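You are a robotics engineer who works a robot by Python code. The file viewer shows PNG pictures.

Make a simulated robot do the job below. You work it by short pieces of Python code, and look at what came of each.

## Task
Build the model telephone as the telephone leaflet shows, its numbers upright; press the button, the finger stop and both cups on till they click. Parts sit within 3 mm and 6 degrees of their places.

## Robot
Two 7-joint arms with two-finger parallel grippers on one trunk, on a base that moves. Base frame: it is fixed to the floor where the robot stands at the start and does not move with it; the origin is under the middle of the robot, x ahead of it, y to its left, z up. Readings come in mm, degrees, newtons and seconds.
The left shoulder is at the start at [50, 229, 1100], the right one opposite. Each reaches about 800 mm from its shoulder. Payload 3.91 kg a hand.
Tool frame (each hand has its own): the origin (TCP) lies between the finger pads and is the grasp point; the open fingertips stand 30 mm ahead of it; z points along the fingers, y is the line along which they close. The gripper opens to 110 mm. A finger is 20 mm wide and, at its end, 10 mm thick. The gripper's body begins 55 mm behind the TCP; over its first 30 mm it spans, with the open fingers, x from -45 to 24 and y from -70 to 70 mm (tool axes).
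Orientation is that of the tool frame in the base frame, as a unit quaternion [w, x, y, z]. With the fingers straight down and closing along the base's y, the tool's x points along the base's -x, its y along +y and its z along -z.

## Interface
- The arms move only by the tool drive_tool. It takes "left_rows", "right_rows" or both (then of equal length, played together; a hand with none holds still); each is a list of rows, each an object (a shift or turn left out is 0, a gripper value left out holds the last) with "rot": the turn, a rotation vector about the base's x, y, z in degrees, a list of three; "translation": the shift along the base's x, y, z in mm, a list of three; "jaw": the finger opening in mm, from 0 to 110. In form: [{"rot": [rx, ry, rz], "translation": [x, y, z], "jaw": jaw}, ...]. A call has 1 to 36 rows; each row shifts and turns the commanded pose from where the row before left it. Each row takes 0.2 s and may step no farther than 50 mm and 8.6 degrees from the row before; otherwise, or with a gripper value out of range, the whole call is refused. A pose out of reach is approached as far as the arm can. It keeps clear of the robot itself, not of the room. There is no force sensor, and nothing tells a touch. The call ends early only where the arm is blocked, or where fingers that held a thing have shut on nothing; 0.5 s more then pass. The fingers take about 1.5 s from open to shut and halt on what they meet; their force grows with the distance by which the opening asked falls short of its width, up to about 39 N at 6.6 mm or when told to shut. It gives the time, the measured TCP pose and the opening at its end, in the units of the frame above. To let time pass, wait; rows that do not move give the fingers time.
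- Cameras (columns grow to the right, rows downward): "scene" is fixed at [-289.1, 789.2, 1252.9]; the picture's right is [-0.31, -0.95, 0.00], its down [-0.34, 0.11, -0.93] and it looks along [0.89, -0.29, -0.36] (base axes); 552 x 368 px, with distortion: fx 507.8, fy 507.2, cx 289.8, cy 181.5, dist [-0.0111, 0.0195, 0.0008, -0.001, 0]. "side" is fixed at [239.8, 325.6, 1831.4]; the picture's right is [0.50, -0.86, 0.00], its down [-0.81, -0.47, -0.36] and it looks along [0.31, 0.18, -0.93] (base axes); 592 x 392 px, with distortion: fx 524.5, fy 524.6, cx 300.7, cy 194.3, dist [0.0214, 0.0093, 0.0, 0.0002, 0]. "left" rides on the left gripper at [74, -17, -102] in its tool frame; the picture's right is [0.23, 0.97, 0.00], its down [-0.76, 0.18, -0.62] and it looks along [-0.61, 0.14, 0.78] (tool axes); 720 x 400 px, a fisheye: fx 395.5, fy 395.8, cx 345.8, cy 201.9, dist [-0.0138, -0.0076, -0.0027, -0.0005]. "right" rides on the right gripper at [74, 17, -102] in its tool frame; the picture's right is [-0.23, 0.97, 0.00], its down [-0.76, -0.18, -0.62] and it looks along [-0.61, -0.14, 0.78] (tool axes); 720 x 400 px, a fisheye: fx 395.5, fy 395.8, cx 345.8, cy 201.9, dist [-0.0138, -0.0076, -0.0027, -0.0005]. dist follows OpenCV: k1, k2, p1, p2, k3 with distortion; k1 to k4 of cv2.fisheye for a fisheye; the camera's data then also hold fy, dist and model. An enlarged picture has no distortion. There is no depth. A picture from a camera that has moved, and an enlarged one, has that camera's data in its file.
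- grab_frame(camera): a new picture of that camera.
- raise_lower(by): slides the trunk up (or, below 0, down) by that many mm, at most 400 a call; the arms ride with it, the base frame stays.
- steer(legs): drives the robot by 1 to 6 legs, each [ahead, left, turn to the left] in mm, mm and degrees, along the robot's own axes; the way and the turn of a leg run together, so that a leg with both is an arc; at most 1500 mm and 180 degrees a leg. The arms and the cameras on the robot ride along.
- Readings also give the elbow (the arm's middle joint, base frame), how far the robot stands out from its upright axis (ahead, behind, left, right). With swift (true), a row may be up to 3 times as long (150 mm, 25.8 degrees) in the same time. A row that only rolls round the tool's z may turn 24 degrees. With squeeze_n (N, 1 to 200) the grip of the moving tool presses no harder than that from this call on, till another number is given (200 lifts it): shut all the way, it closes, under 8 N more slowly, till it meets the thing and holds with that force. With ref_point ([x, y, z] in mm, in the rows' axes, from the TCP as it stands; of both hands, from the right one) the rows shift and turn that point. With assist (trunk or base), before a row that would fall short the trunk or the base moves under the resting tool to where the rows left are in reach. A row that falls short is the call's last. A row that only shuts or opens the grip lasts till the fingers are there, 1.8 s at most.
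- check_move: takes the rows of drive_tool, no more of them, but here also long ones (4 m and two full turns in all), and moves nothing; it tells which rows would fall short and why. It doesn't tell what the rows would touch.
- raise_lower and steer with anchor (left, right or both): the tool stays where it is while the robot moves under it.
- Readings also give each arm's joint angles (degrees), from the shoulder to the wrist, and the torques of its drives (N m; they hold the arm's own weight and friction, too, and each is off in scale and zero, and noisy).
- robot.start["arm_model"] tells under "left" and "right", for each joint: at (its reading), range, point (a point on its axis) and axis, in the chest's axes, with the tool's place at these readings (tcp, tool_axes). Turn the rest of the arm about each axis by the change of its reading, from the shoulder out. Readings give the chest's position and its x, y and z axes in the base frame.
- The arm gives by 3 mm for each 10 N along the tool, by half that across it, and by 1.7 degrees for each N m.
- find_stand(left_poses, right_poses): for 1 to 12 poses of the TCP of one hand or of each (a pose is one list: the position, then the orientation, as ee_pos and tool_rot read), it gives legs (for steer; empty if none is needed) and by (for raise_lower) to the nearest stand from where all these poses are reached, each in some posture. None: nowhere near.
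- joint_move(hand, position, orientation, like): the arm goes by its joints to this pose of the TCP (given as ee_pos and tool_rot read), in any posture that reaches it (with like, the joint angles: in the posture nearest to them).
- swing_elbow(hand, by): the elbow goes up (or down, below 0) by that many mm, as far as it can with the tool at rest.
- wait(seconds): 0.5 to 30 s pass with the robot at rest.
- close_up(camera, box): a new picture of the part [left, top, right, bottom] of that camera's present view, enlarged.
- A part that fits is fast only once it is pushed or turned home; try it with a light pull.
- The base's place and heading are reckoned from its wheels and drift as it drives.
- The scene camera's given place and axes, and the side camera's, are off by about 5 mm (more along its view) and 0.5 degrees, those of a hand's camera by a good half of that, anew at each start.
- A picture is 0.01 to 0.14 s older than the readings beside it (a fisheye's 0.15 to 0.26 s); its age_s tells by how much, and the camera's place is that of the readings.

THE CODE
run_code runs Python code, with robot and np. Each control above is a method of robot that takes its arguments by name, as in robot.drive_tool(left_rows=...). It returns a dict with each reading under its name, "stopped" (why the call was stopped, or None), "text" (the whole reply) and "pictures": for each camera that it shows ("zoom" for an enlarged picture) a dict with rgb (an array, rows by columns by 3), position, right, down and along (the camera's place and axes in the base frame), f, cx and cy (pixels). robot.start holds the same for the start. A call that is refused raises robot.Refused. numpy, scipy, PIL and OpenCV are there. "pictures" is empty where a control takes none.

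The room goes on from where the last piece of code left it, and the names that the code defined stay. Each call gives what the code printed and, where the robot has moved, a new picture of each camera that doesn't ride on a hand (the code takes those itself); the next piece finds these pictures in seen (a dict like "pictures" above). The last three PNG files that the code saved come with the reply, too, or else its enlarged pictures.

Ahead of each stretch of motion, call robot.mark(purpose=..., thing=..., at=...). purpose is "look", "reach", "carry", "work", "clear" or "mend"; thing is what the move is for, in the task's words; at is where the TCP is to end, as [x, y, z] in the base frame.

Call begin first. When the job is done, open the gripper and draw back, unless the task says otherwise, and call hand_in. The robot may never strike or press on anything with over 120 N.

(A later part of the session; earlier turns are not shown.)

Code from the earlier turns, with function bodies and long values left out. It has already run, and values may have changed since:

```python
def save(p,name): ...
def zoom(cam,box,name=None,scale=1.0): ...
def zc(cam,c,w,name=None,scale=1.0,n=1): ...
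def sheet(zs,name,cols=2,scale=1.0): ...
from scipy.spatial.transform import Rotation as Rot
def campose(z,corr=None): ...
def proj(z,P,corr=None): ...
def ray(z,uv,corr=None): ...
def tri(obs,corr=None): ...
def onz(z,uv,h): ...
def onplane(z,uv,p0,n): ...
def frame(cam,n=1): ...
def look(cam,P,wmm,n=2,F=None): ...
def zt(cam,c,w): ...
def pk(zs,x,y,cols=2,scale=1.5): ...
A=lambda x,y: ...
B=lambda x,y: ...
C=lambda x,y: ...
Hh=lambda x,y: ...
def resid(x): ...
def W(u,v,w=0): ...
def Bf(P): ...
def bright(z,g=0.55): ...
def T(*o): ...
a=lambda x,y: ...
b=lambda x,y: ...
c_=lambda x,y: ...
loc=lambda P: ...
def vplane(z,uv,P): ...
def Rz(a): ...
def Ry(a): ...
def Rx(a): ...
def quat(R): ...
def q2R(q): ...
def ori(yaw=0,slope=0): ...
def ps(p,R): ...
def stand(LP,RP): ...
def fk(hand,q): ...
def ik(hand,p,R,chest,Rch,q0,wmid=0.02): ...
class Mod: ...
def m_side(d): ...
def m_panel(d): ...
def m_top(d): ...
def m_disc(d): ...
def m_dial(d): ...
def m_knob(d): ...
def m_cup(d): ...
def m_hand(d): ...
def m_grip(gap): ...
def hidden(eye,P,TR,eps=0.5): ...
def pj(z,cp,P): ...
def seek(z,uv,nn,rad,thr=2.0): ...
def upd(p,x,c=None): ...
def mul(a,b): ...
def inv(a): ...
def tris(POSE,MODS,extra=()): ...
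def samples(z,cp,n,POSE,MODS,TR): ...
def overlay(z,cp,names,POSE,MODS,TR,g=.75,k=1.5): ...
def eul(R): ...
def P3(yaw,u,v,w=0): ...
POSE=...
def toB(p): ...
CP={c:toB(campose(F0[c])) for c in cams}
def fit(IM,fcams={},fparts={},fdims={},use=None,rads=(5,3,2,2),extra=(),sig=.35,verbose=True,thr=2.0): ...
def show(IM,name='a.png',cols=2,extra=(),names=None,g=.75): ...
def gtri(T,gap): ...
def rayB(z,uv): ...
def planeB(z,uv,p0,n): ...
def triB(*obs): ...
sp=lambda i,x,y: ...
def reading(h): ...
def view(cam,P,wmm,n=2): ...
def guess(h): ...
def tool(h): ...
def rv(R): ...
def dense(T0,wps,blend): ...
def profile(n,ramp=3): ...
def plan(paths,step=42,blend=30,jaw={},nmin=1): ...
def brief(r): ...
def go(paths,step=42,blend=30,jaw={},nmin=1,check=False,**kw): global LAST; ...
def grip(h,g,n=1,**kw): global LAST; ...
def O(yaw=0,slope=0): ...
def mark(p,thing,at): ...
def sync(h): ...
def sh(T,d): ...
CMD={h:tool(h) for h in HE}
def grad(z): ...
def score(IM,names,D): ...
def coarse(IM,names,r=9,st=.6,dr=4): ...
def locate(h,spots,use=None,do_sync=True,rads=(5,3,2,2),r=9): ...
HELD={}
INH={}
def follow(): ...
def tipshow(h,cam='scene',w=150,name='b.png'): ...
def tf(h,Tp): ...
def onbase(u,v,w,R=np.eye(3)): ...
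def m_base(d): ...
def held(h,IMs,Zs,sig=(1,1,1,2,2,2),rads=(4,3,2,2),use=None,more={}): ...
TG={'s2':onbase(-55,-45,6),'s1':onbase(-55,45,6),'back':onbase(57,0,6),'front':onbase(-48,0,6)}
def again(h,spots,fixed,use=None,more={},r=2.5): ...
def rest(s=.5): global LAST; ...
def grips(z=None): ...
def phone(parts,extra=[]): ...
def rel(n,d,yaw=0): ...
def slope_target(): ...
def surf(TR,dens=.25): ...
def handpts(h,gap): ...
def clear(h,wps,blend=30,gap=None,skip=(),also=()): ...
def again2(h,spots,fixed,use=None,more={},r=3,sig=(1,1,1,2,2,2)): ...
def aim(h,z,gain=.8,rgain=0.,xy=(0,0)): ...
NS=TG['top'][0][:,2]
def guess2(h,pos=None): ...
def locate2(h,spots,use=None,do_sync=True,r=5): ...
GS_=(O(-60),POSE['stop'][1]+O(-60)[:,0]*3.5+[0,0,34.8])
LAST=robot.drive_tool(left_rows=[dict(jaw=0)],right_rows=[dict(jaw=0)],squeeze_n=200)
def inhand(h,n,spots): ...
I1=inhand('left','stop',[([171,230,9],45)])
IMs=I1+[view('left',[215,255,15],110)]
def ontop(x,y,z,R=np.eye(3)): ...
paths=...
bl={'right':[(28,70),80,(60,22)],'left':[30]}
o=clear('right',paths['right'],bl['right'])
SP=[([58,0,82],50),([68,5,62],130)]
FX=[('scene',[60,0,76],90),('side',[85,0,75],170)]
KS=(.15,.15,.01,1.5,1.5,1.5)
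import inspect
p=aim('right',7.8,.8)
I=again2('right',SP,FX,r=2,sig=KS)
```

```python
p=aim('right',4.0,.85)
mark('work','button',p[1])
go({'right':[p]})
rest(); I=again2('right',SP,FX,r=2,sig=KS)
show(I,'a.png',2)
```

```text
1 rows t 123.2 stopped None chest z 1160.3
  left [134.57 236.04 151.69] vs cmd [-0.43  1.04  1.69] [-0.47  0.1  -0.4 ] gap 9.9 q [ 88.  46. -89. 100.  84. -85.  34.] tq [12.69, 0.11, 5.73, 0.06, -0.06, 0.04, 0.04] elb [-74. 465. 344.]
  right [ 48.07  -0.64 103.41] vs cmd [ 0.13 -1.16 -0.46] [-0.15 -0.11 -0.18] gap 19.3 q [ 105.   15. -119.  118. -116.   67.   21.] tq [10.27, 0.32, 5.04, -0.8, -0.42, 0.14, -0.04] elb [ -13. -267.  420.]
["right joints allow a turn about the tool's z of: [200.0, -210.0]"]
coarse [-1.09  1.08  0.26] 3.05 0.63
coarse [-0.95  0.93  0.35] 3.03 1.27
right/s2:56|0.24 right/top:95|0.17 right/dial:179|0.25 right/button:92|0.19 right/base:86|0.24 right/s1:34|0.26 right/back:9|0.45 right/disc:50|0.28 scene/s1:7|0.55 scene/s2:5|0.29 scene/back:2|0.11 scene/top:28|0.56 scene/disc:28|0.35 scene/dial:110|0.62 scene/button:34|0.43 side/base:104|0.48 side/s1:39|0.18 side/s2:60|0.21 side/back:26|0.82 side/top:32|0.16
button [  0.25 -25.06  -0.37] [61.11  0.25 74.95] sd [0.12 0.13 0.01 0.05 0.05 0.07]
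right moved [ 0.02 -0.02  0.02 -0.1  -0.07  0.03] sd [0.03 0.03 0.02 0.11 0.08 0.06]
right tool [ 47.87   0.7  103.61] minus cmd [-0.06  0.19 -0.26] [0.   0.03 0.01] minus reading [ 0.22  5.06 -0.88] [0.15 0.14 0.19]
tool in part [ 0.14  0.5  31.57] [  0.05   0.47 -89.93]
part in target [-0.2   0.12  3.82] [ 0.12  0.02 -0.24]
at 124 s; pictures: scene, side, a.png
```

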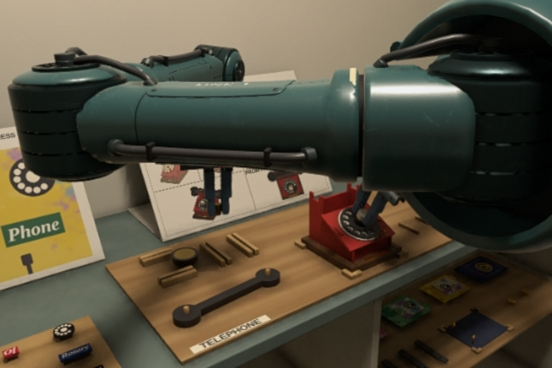

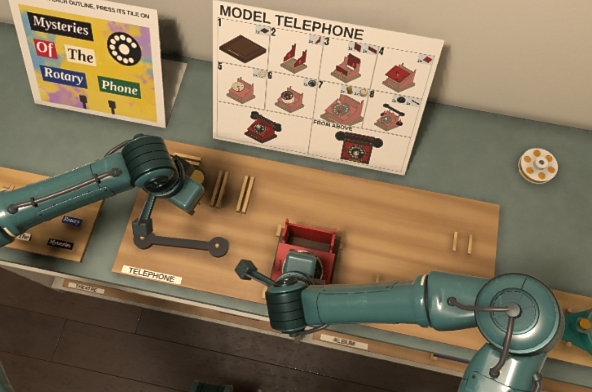

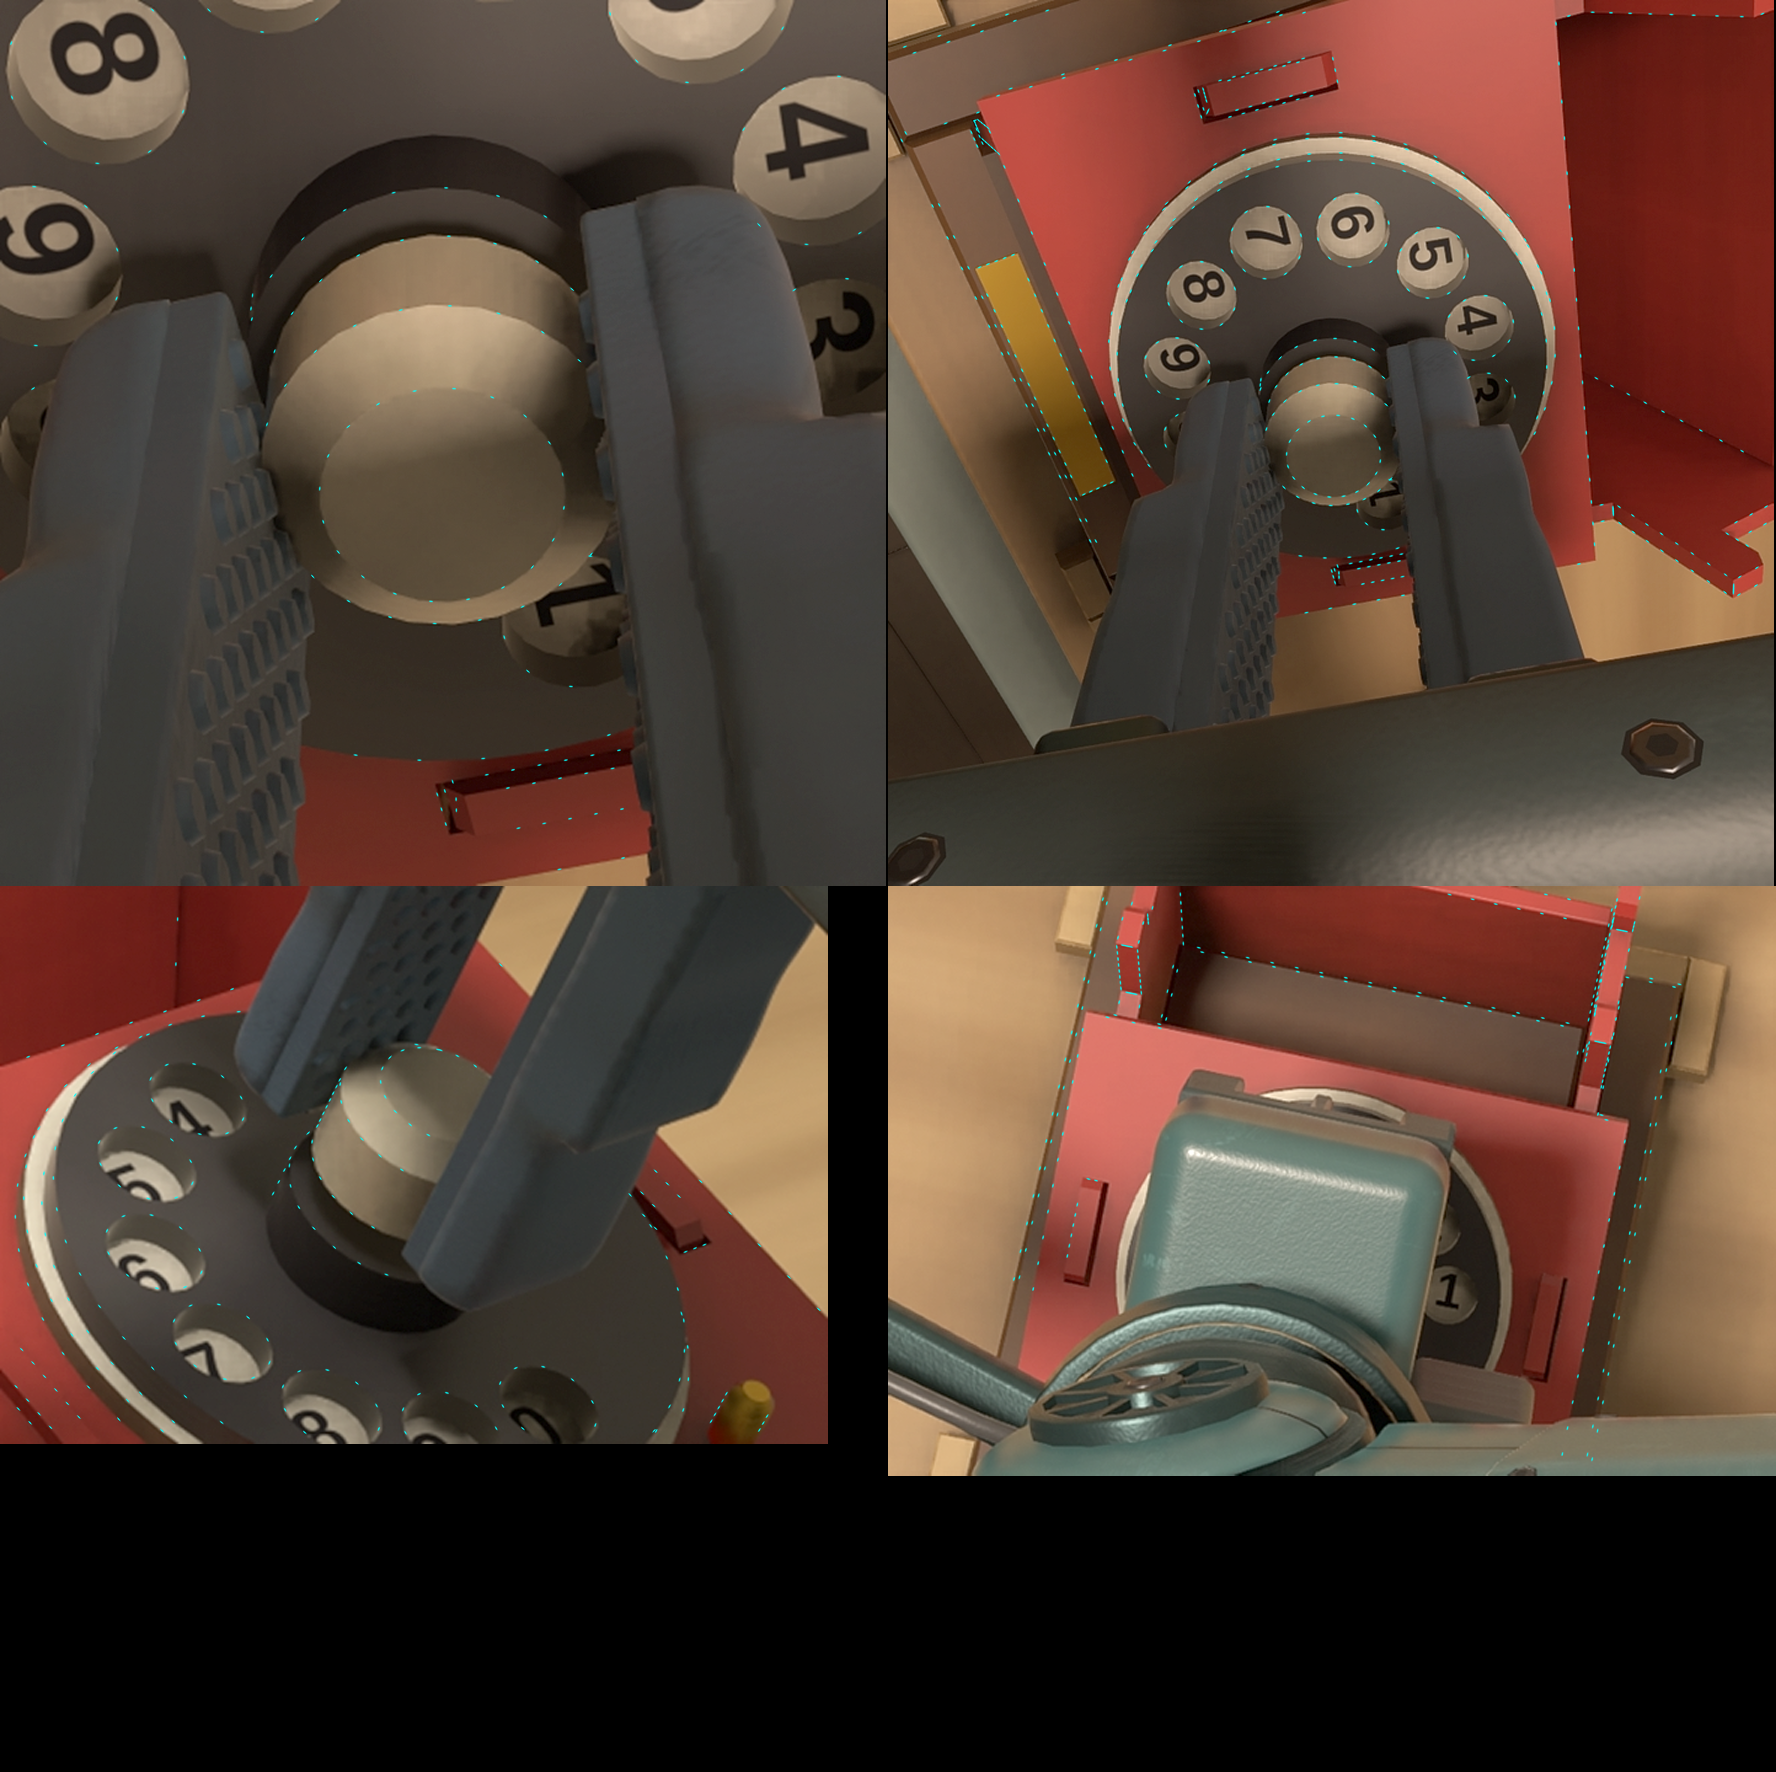

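```python
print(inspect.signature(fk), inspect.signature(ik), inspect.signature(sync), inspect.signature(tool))
print([k for k in LAST.keys()])
print(robot.start['arm_model']['right'])
print(fk('right',LAST['right_joints'] if 'right_joints' in LAST else np.zeros(7)))
```

```text
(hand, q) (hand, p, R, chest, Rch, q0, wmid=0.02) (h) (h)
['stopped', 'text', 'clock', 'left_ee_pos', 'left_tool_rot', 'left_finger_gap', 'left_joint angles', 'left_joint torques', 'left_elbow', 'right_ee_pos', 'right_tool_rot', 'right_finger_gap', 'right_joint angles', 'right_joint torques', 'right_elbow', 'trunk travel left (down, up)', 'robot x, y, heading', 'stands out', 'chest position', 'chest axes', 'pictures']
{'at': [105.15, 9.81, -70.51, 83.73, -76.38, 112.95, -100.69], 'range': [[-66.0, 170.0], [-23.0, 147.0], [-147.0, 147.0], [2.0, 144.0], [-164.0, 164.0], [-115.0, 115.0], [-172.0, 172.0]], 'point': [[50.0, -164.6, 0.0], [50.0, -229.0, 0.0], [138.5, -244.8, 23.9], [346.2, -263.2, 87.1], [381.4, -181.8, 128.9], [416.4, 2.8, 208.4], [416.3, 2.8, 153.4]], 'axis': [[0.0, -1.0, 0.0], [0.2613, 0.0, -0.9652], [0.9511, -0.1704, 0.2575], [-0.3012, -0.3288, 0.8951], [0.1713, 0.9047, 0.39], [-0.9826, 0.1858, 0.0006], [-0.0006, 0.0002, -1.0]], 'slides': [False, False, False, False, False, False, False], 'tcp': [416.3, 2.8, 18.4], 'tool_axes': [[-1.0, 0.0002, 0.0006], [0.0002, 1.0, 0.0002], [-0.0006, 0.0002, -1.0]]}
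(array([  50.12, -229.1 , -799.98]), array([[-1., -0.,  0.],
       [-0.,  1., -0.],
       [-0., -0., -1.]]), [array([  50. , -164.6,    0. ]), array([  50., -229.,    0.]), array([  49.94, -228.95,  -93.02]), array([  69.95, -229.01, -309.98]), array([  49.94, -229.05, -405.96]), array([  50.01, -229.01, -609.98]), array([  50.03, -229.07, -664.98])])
at 124 s; pictures: none, as the robot has not moved
```

```python
def jac(h,q):
    q=np.array(q,float);p0,R0,_=fk(h,q);J=np.zeros((6,7))
    for i in range(7):
        d=q.copy();d[i]+=.01;p,R,_=fk(h,d)
        J[:3,i]=(p-p0)/1000/np.radians(.01);J[3:,i]=Rot.from_matrix(R@R0.T).as_rotvec()/np.radians(.01)
    return J,R0
TQ0={}
def tare(h): TQ0[h]=np.array(LAST[h+'_joint torques'])
def force(h):
    J,R0=jac(h,LAST[h+'_joint angles']);d=np.array(LAST[h+'_joint torques'])-TQ0[h]
    s=np.array([.12,.12,.1,.1,.03,.03,.03])
    A=np.vstack([J.T/s[:,None],np.c_[np.zeros((3,3)),np.eye(3)/.25]]);b=np.r_[d/s,0,0,0]
    F=np.linalg.lstsq(A,b,rcond=None)[0]
    print(h,'force by tool (tool axes)',(R0.T@F[:3]).round(1),'M',(R0.T@F[3:]).round(2),'dtq',d.round(2));return R0.T@F[:3]
def push(h,d,xy=(0,0)):
    R,p=CMD[h];return (R,p+R@np.array([xy[0],xy[1],d]))
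tare('right')
p=push('right',6.5)
mark('work','button',p[1])
go({'right':[p]});force('right')
rest();force('right'); I=again2('right',SP,FX,r=4,sig=KS)
show([I[0],I[2]],'a.png',2)
```

```text
1 rows t 124.2 stopped None chest z 1160.4
  left [134.16 236.07 152.09] vs cmd [-0.84  1.07  2.09] [-0.36  0.06 -0.39] gap 9.9 q [ 88.  46. -89. 100.  84. -85.  34.] tq [12.68, -0.05, 5.54, 0.26, -0.09, 0.08, 0.06] elb [-74. 462. 345.]
  right [ 49.68   2.31 100.71] vs cmd [-0.92  1.56  3.  ] [-0.15 -0.14 -0.19] gap 19.3 q [ 104.   15. -120.  118. -116.   67.   21.] tq [9.33, 0.54, 4.39, -1.64, -0.41, 0.0, -0.11] elb [ -13. -267.  418.]
["right joints allow a turn about the tool's z of: [200.0, -210.0]"]
right force by tool (tool axes) [0.9 0.9 5.7] M [ 0.17  0.04 -0.06] dtq [-1.21  0.14 -0.9  -0.81 -0.09 -0.19 -0.07]
right force by tool (tool axes) [-0.3  0.   4.3] M [ 0.03  0.17 -0.03] dtq [-1.    0.23 -0.95 -0.4  -0.03 -0.12 -0.03]
coarse [-0.56  0.17  2.46] 2.76 0.45
coarse [ 0.5   0.44 -0.1 ] 2.96 1.43
right/s2:60|0.20 right/top:99|0.20 right/dial:171|0.22 right/button:92|0.24 right/base:72|0.36 right/s1:29|0.48 right/back:14|0.52 right/disc:48|0.23 scene/s1:3|1.26 scene/back:2|0.51 scene/top:18|0.66 scene/disc:13|1.53 scene/dial:49|1.16 scene/button:15|1.15 side/base:101|0.47 side/s1:25|0.57 side/s2:18|0.46 side/back:27|1.49 side/top:10|0.78
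button [  0.29 -25.09  -0.41] [62.9  -0.18 71.55] sd [0.13 0.13 0.01 0.06 0.07 0.11]
right moved [-0.    0.   -0.01  0.03  0.01 -0.02] sd [0.04 0.03 0.02 0.11 0.1  0.07]
right tool [ 49.57   0.35 100.37] minus cmd [-1.03 -0.4   2.66] [ 0.08 -0.04 -0.03] minus reading [ 0.04  2.91 -1.22] [0.14 0.04 0.14]
tool in part [ 0.15  0.6  31.75] [  0.08   0.49 -89.95]
part in target [-0.02 -0.3  -0.01] [ 0.15 -0.01 -0.27]
at 125 s; pictures: scene, side, a.png
```

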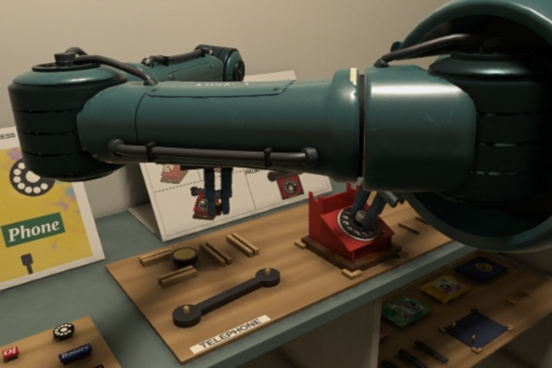

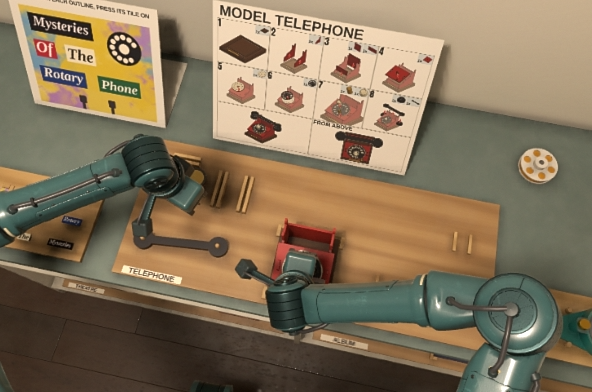

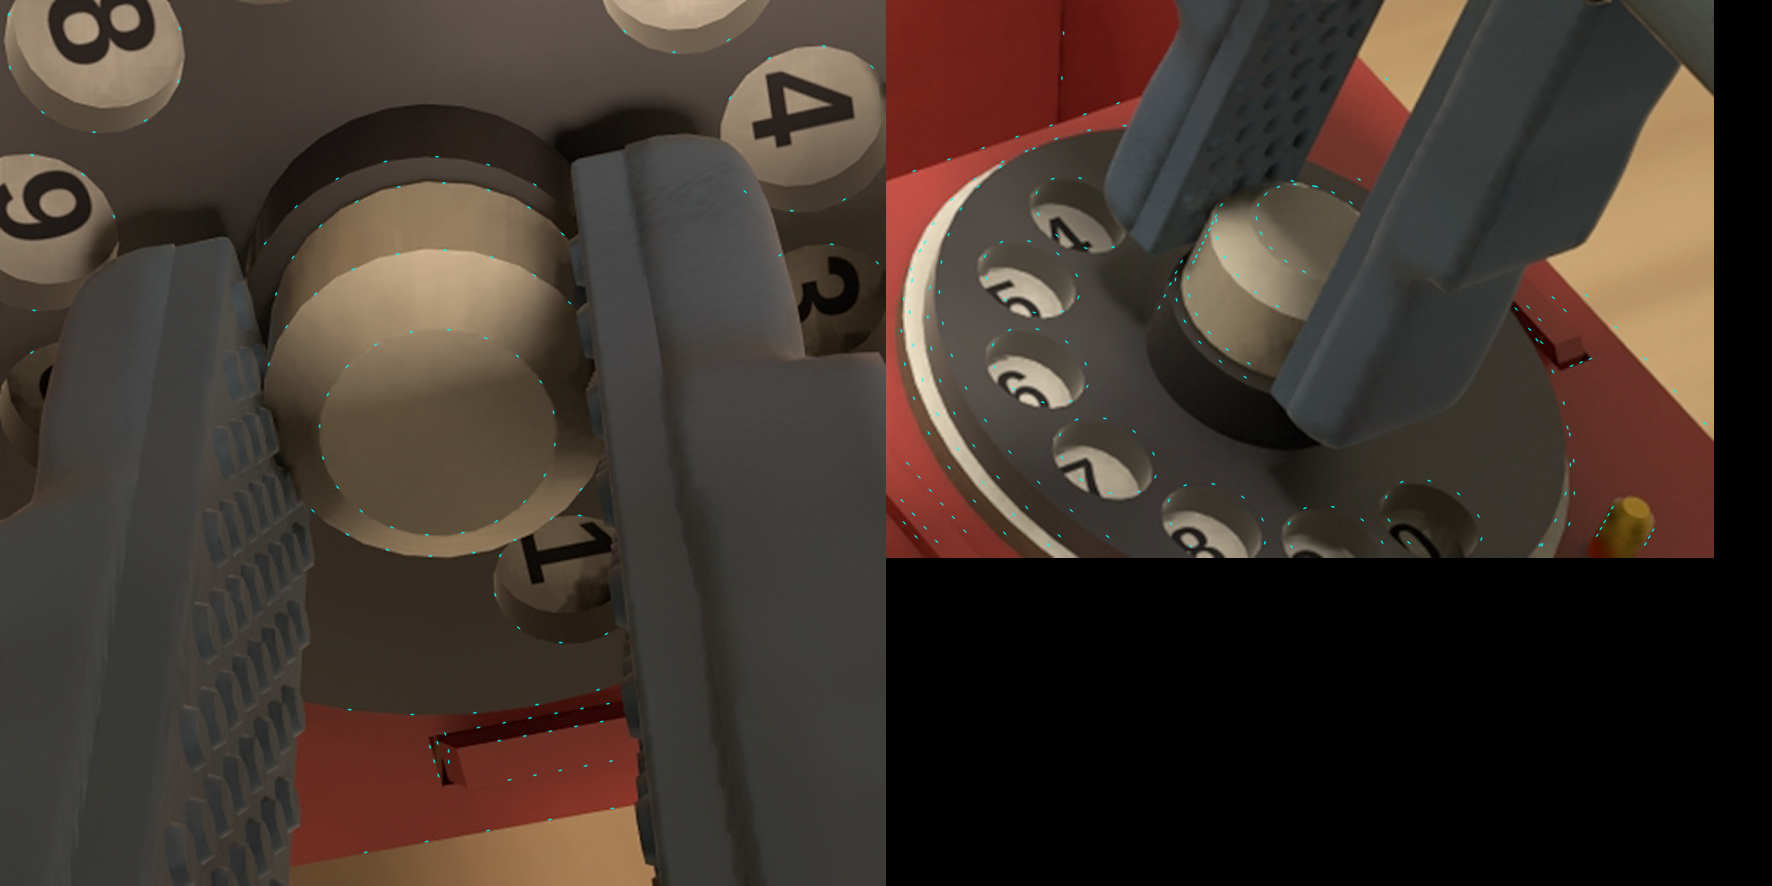

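```python
import copy
P0=copy.deepcopy(POSE)
Zs=[view('scene',[90,30,55],190),view('scene',[70,-20,45],150),view('side',[65,0,30],160),view('side',[125,0,70],160)]
show(Zs,'a.png',2)
fit(Zs,{},{'base':[.3,.3,.3,1,1,1],**{n:[1,1,1,2,2,2] for n in ['s1','s2','top','dial','front']}},use=['base','s1','s2','top','dial','front'],rads=(9,6,4,3,2))
for n in ['base','s1','s2','top','dial','front']: print(n,(POSE[n][1]-P0[n][1]).round(2),rv(POSE[n][0]@P0[n][0].T).round(2))
P1=copy.deepcopy(POSE);POSE.update(P0)
```

```text
scene/base:185|0.37 scene/s1:112|0.14 scene/s2:29|0.15 scene/top:205|0.14 scene/dial:228|0.22 scene/front:16|0.24 side/base:128|0.36 side/s1:90|0.19 side/top:60|0.19 side/s2:62|0.20
base [-0.14 -0.15 -0.04] [87.1   0.64  0.05] sd [0.06 0.05 0.04 0.05 0.03 0.06]
s1 [-0.91  0.03 -0.26] [32.67 45.82  5.97] sd [0.09 0.07 0.05 0.06 0.06 0.05]
s2 [-0.74  0.1  -0.23] [ 32.53 -44.29   5.89] sd [0.08 0.21 0.12 0.18 0.13 0.13]
top [ -0.03 -25.18  -0.04] [71.23  0.97 53.94] sd [0.04 0.07 0.05 0.05 0.03 0.04]
dial [ -0.03 -24.99  -0.19] [68.17  0.31 59.74] sd [0.12 0.11 0.13 0.56 0.56 0.36]
front [-0.38 -0.53 -0.18] [39.34  0.74  6.03] sd [0.84 0.79 0.97 1.37 1.54 2.  ]
base [ 0.15 -0.07  0.05] [-0.14 -0.15  0.05]
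s1 [ 0.18  0.03 -0.15] [-0.95 -0.07 -0.07]
s2 [ 0.27  0.16 -0.32] [-0.66 -0.13 -0.07]
top [ 0.09  0.86 -0.07] [-0.03 -0.1   0.05]
dial [ 0.42  0.41 -0.37] [-0.1  -0.1  -0.07]
front [-0.03 -0.03 -0.  ] [-0.15  0.17 -0.  ]
at 125 s; pictures: a.png
```

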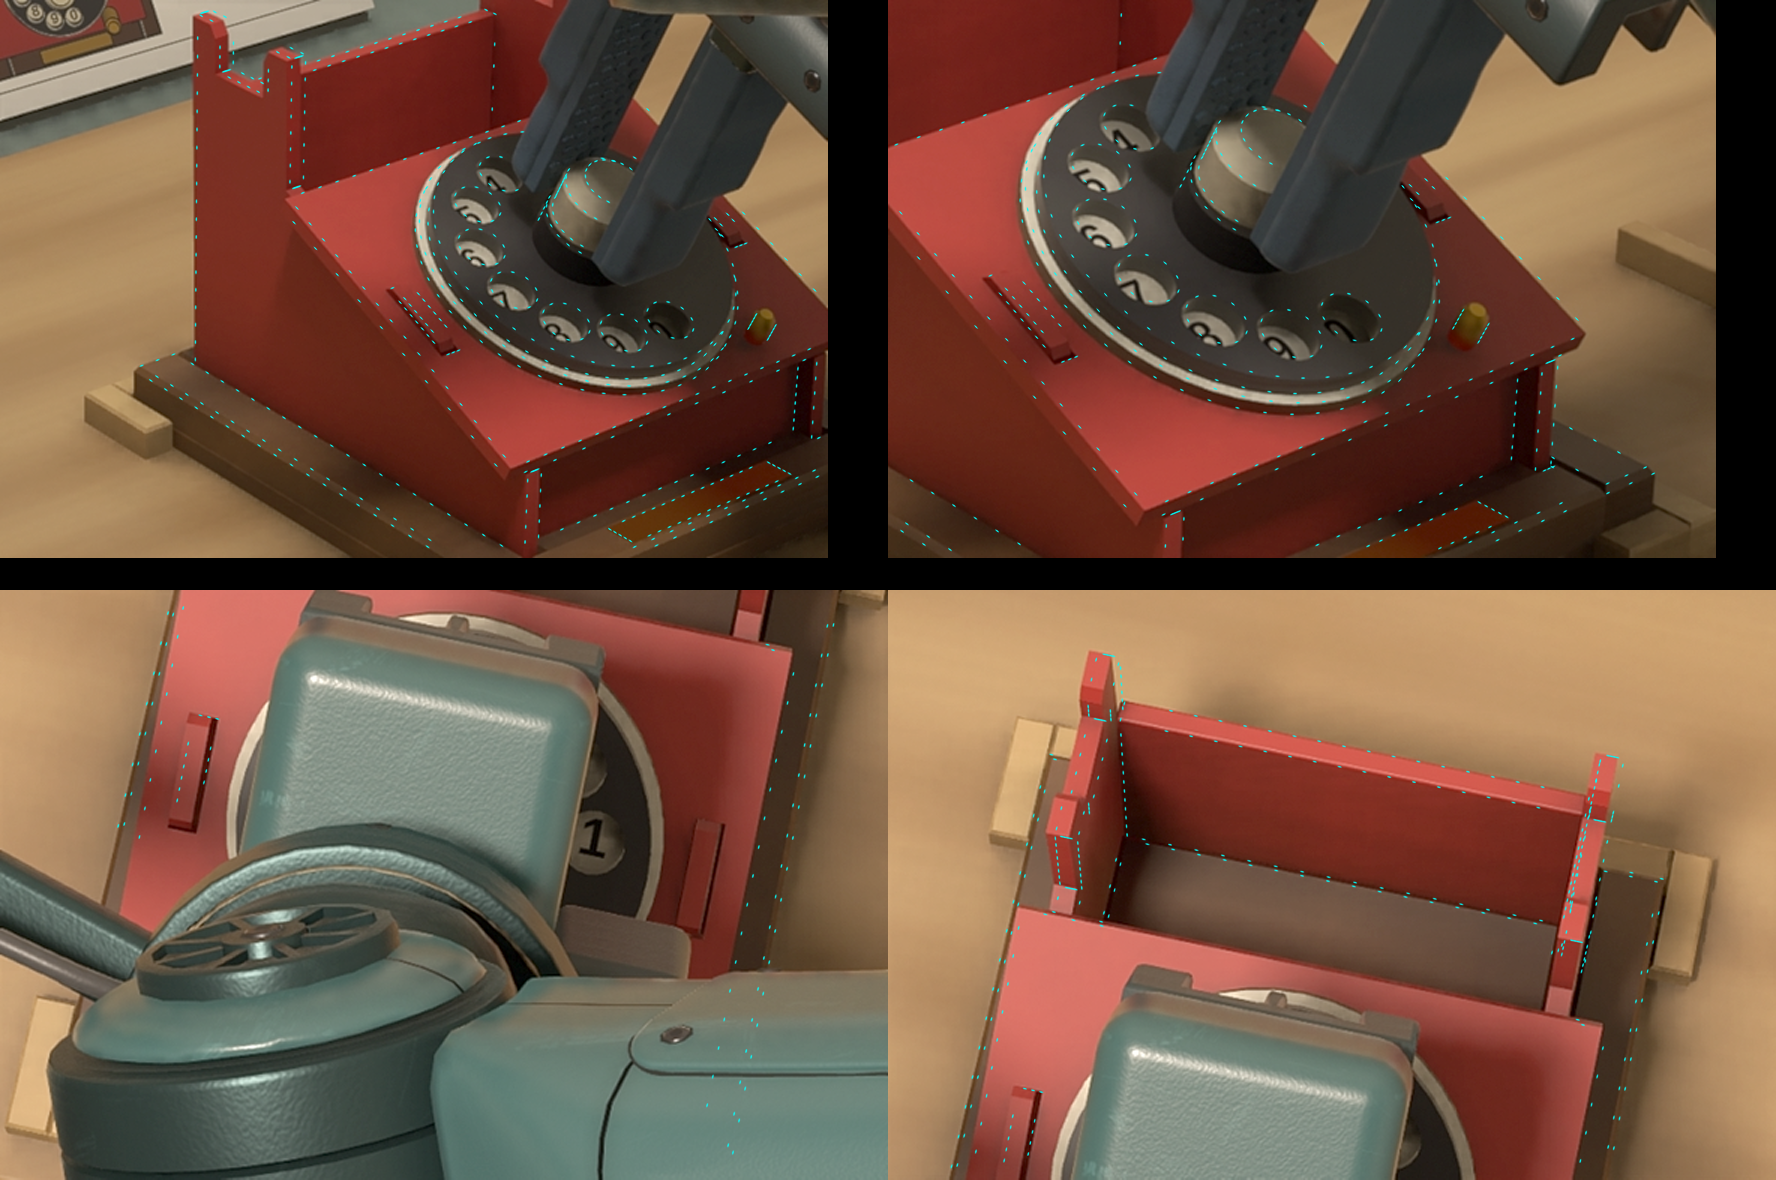

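```python
ONTOP=['disc','dial']
def refit(extra=[]):
    P0=copy.deepcopy(POSE)
    Zs=[view('scene',[90,30,55],190),view('scene',[70,-20,45],150),view('side',[65,0,30],160),view('side',[125,0,70],160)]+extra
    ns=['base','s1','s2','top']
    fit(Zs,{},{'base':[0,0,.3,.5,.5,0],**{n:[1,1,1,2,2,2] for n in ns[1:]}},use=ns,rads=(9,6,4,3,2),verbose=False)
    D=mul(POSE['top'],inv(P0['top']))
    for n in ONTOP: POSE[n]=mul(D,POSE[n])
    for n in ['button','stop']:
        if n in TG: TG[n]=mul(D,TG[n])
    for n in ns: print(n,POSE[n][1].round(2),np.round(eul(POSE[n][0]),2),'moved',(POSE[n][1]-P0[n][1]).round(2),rv(POSE[n][0]@P0[n][0].T).round(2))
    return Zs
p=push('right',4.2,(-.4,0));print(p[1]-CMD['right'][1])
mark('work','button',p[1])
go({'right':[p]});force('right')
rest();force('right'); Zs=refit(); I=again2('right',SP,FX,r=5,sig=KS)
show([I[0],I[2]],'a.png',2)
```

```text
[ 1.76 -0.36 -3.82]
1 rows t 125.3 stopped None chest z 1159.1
  left [134.76 235.97 152.19] vs cmd [-0.24  0.97  2.19] [-0.36  0.06 -0.39] gap 9.9 q [ 88.  46. -90. 100.  84. -85.  34.] tq [12.25, -0.49, 5.65, 0.12, -0.06, 0.11, 0.02] elb [-74. 463. 342.]
  right [ 49.54   0.58 100.17] vs cmd [-1.79  0.59  3.62] [ 0.04 -0.09 -0.17] gap 19.3 q [ 104.   15. -120.  117. -116.   67.   21.] tq [7.77, 1.08, 1.77, -2.13, -0.33, 0.06, -0.07] elb [ -11. -268.  417.]
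["right joints allow a turn about the tool's z of: [200.0, -210.0]"]
right force by tool (tool axes) [-1.5 -0.2 13.3] M [ 0.    0.38 -0.04] dtq [-2.77  0.68 -3.52 -1.3  -0.01 -0.13 -0.03]
right force by tool (tool axes) [-0.8 -0.6 14.5] M [-0.12  0.28 -0.03] dtq [-2.99  0.42 -3.76 -1.37 -0.06 -0.14 -0.02]
base [87.18  0.72  0.  ] [ 0.    0.   -0.08] moved [0.23 0.02 0.  ] [0.   0.   0.01]
s1 [32.84 45.9   5.9 ] [-1.15  0.02 -0.29] moved [ 0.35  0.12 -0.22] [-1.18 -0.08 -0.09]
s2 [ 32.88 -44.39   5.68] [-0.97 -0.03 -0.16] moved [ 0.62  0.06 -0.54] [-0.89 -0.26 -0.01]
top [71.42  1.28 53.82] [ -0.02 -25.2   -0.04] moved [ 0.29  1.17 -0.19] [-0.03 -0.12  0.05]
coarse [-1.18  1.14  3.62] 2.74 0.38
coarse [ 0.15 -0.32  0.24] 3.02 1.51
right/s2:57|0.19 right/top:99|0.16 right/dial:173|0.26 right/button:92|0.16 right/base:87|0.22 right/s1:34|0.29 right/back:9|1.02 right/disc:48|0.29 scene/s1:6|0.42 scene/s2:4|0.44 scene/back:1|1.38 scene/top:28|0.63 scene/disc:27|0.50 scene/dial:105|0.48 scene/button:36|0.31 side/base:103|0.42 side/s1:43|0.18 side/s2:52|0.27 side/back:11|1.59 side/top:33|0.21
button [  0.38 -25.26  -0.36] [63.08  1.14 71.61] sd [0.12 0.13 0.01 0.05 0.05 0.07]
right moved [ 0.03 -0.03  0.02 -0.11 -0.08  0.04] sd [0.03 0.03 0.02 0.11 0.09 0.06]
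right tool [ 49.79   1.48 100.16] minus cmd [-1.55  1.49  3.6 ] [ 0.04 -0.12  0.11] minus reading [ 0.16  3.75 -1.24] [ 0.01 -0.03  0.28]
tool in part [ 0.15  0.46 31.49] [  0.03   0.51 -89.92]
part in target [ 0.03 -0.15  0.25] [ 0.26 -0.06 -0.29]
at 126 s; pictures: scene, side, a.png
```

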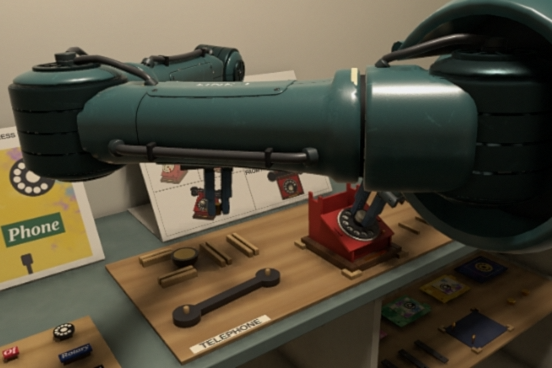

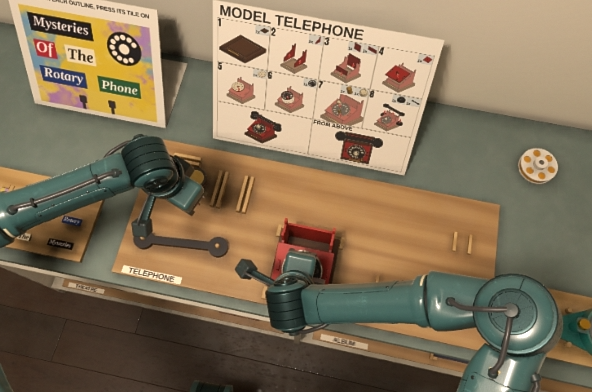

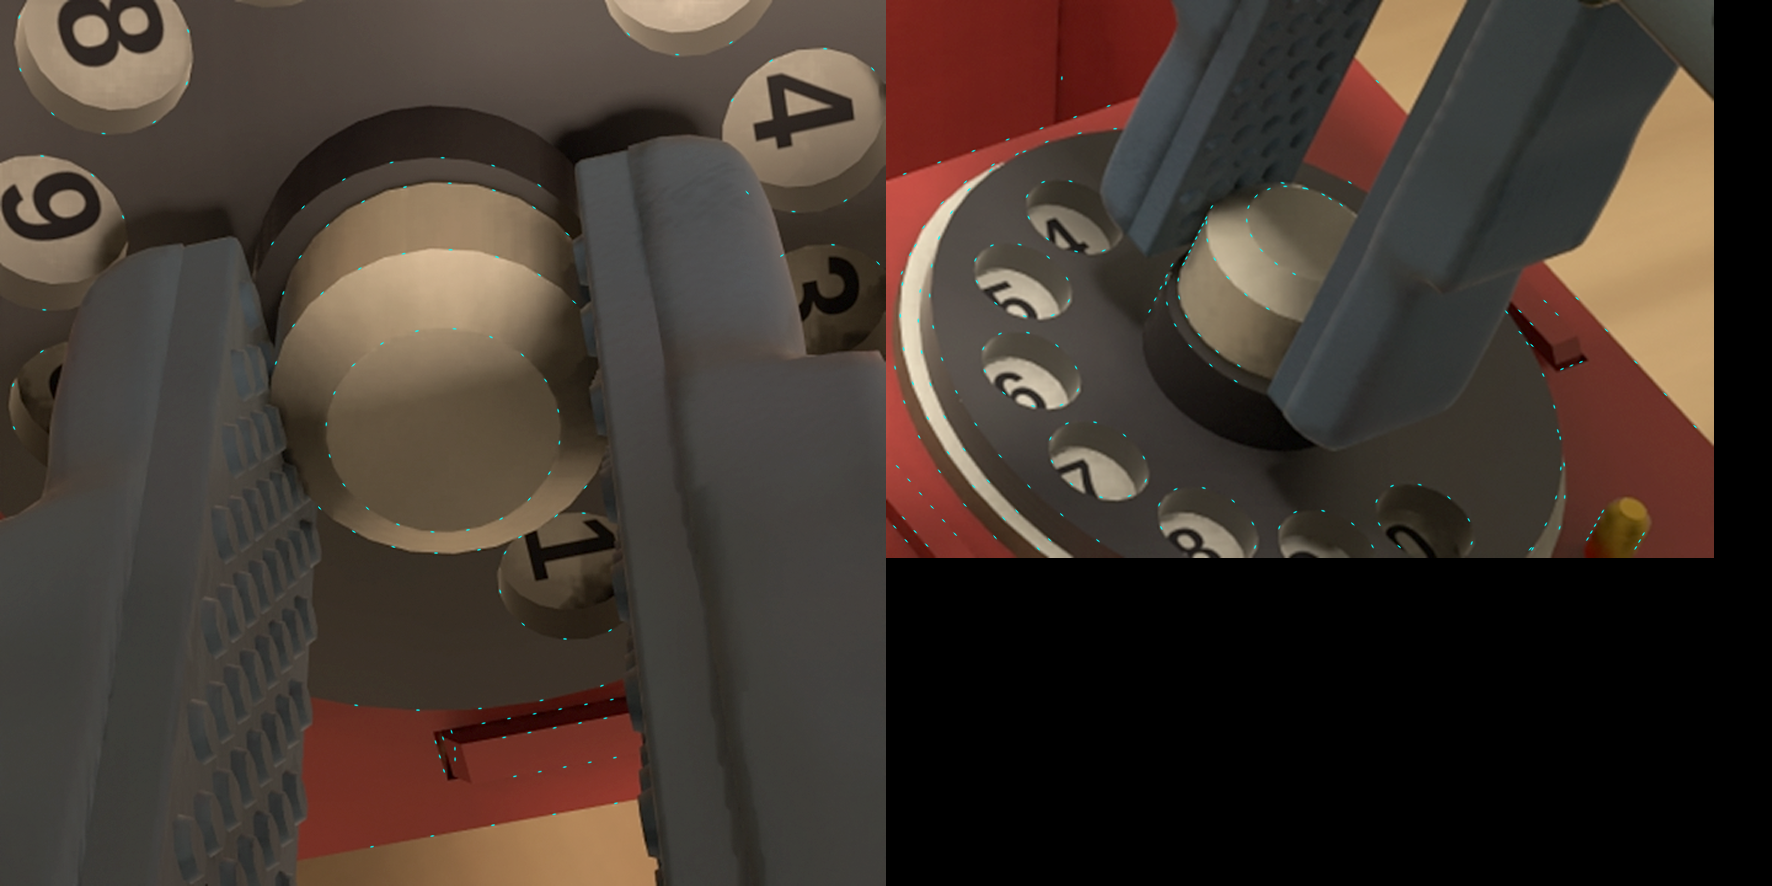

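```python
Tseat=CMD['right']
p=push('right',-8.2)
mark('work','button',p[1])
go({'right':[p]});force('right')
rest();force('right'); 
Zs=refit()
CMD['right']=(Tseat[0],Tseat[1]+NS*1.6+[0,-.8,0])
I=again2('right',SP,FX,r=3,sig=KS,use=['top','disc','dial'])
show([I[0],I[1],Zs[0],I[2]],'a.png',2)
```

```text
1 rows t 126.4 stopped None chest z 1159.8
  left [135.14 235.53 151.59] vs cmd [0.14 0.53 1.59] [-0.47  0.1  -0.4 ] gap 9.9 q [ 88.  46. -89. 100.  84. -86.  34.] tq [13.1, 0.14, 5.67, 0.43, -0.12, 0.07, 0.09] elb [-74. 464. 343.]
  right [49.75 -0.51 99.46] vs cmd [ 3.42 -1.91 -8.13] [-0.01  0.03 -0.28] gap 19.3 q [ 104.   15. -119.  118. -116.   67.   21.] tq [11.27, 1.03, 5.21, -0.17, -0.44, 0.21, 0.0] elb [ -11. -267.  415.]
["right joints allow a turn about the tool's z of: [200.0, -210.0]"]
right force by tool (tool axes) [-3.7 -1.  -2.6] M [-0.32  0.7   0.03] dtq [ 0.73  0.63 -0.08  0.66 -0.12  0.02  0.04]
right force by tool (tool axes) [-1.3  0.1 -1.6] M [-0.06  0.26  0.  ] dtq [ 0.3   0.4   0.33  0.19 -0.07  0.02  0.  ]
base [87.26  0.72  0.  ] [ 0.    0.   -0.05] moved [ 0.08 -0.    0.  ] [0.   0.   0.03]
s1 [32.42 45.44  6.  ] [0.09 0.03 0.03] moved [-0.43 -0.46  0.11] [1.24 0.   0.32]
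s2 [ 33.07 -45.83   5.62] [-2.08 -0.5  -0.45] moved [ 0.19 -1.44 -0.06] [-1.11 -0.47 -0.29]
top [70.57 -0.17 54.98] [ -0.12 -25.2   -0.02] moved [-0.85 -1.45  1.17] [-0.09 -0.   -0.02]
coarse [-0.8  -0.05  0.06] 3.19 0.56
coarse [-0.41  0.39 -0.36] 3.13 1.46
right/top:101|0.30 right/dial:173|0.29 right/disc:49|0.30 scene/top:38|0.77 scene/disc:30|0.50 scene/dial:107|0.49 side/top:32|0.19
button [  0.25 -25.21  -0.38] [62.23 -0.27 72.79] sd [0.15 0.15 0.01 1.5  1.5  1.5 ]
right moved [ 0.06  0.01  0.03  0.01 -0.17  0.05] sd [0.05 0.09 0.04 0.24 0.13 0.13]
right tool [ 48.97   0.09 101.24] minus cmd [-0.14 -0.59 -0.37] [-0.07  0.06 -0.05] minus reading [-0.7   4.39  0.35] [0.03 0.1  0.25]
tool in part [ 0.12  0.4  31.39] [  0.06   0.56 -89.92]
part in target [ 0.04 -0.14  0.27] [ 0.22 -0.01 -0.33]
at 127 s; pictures: scene, side, a.png
```

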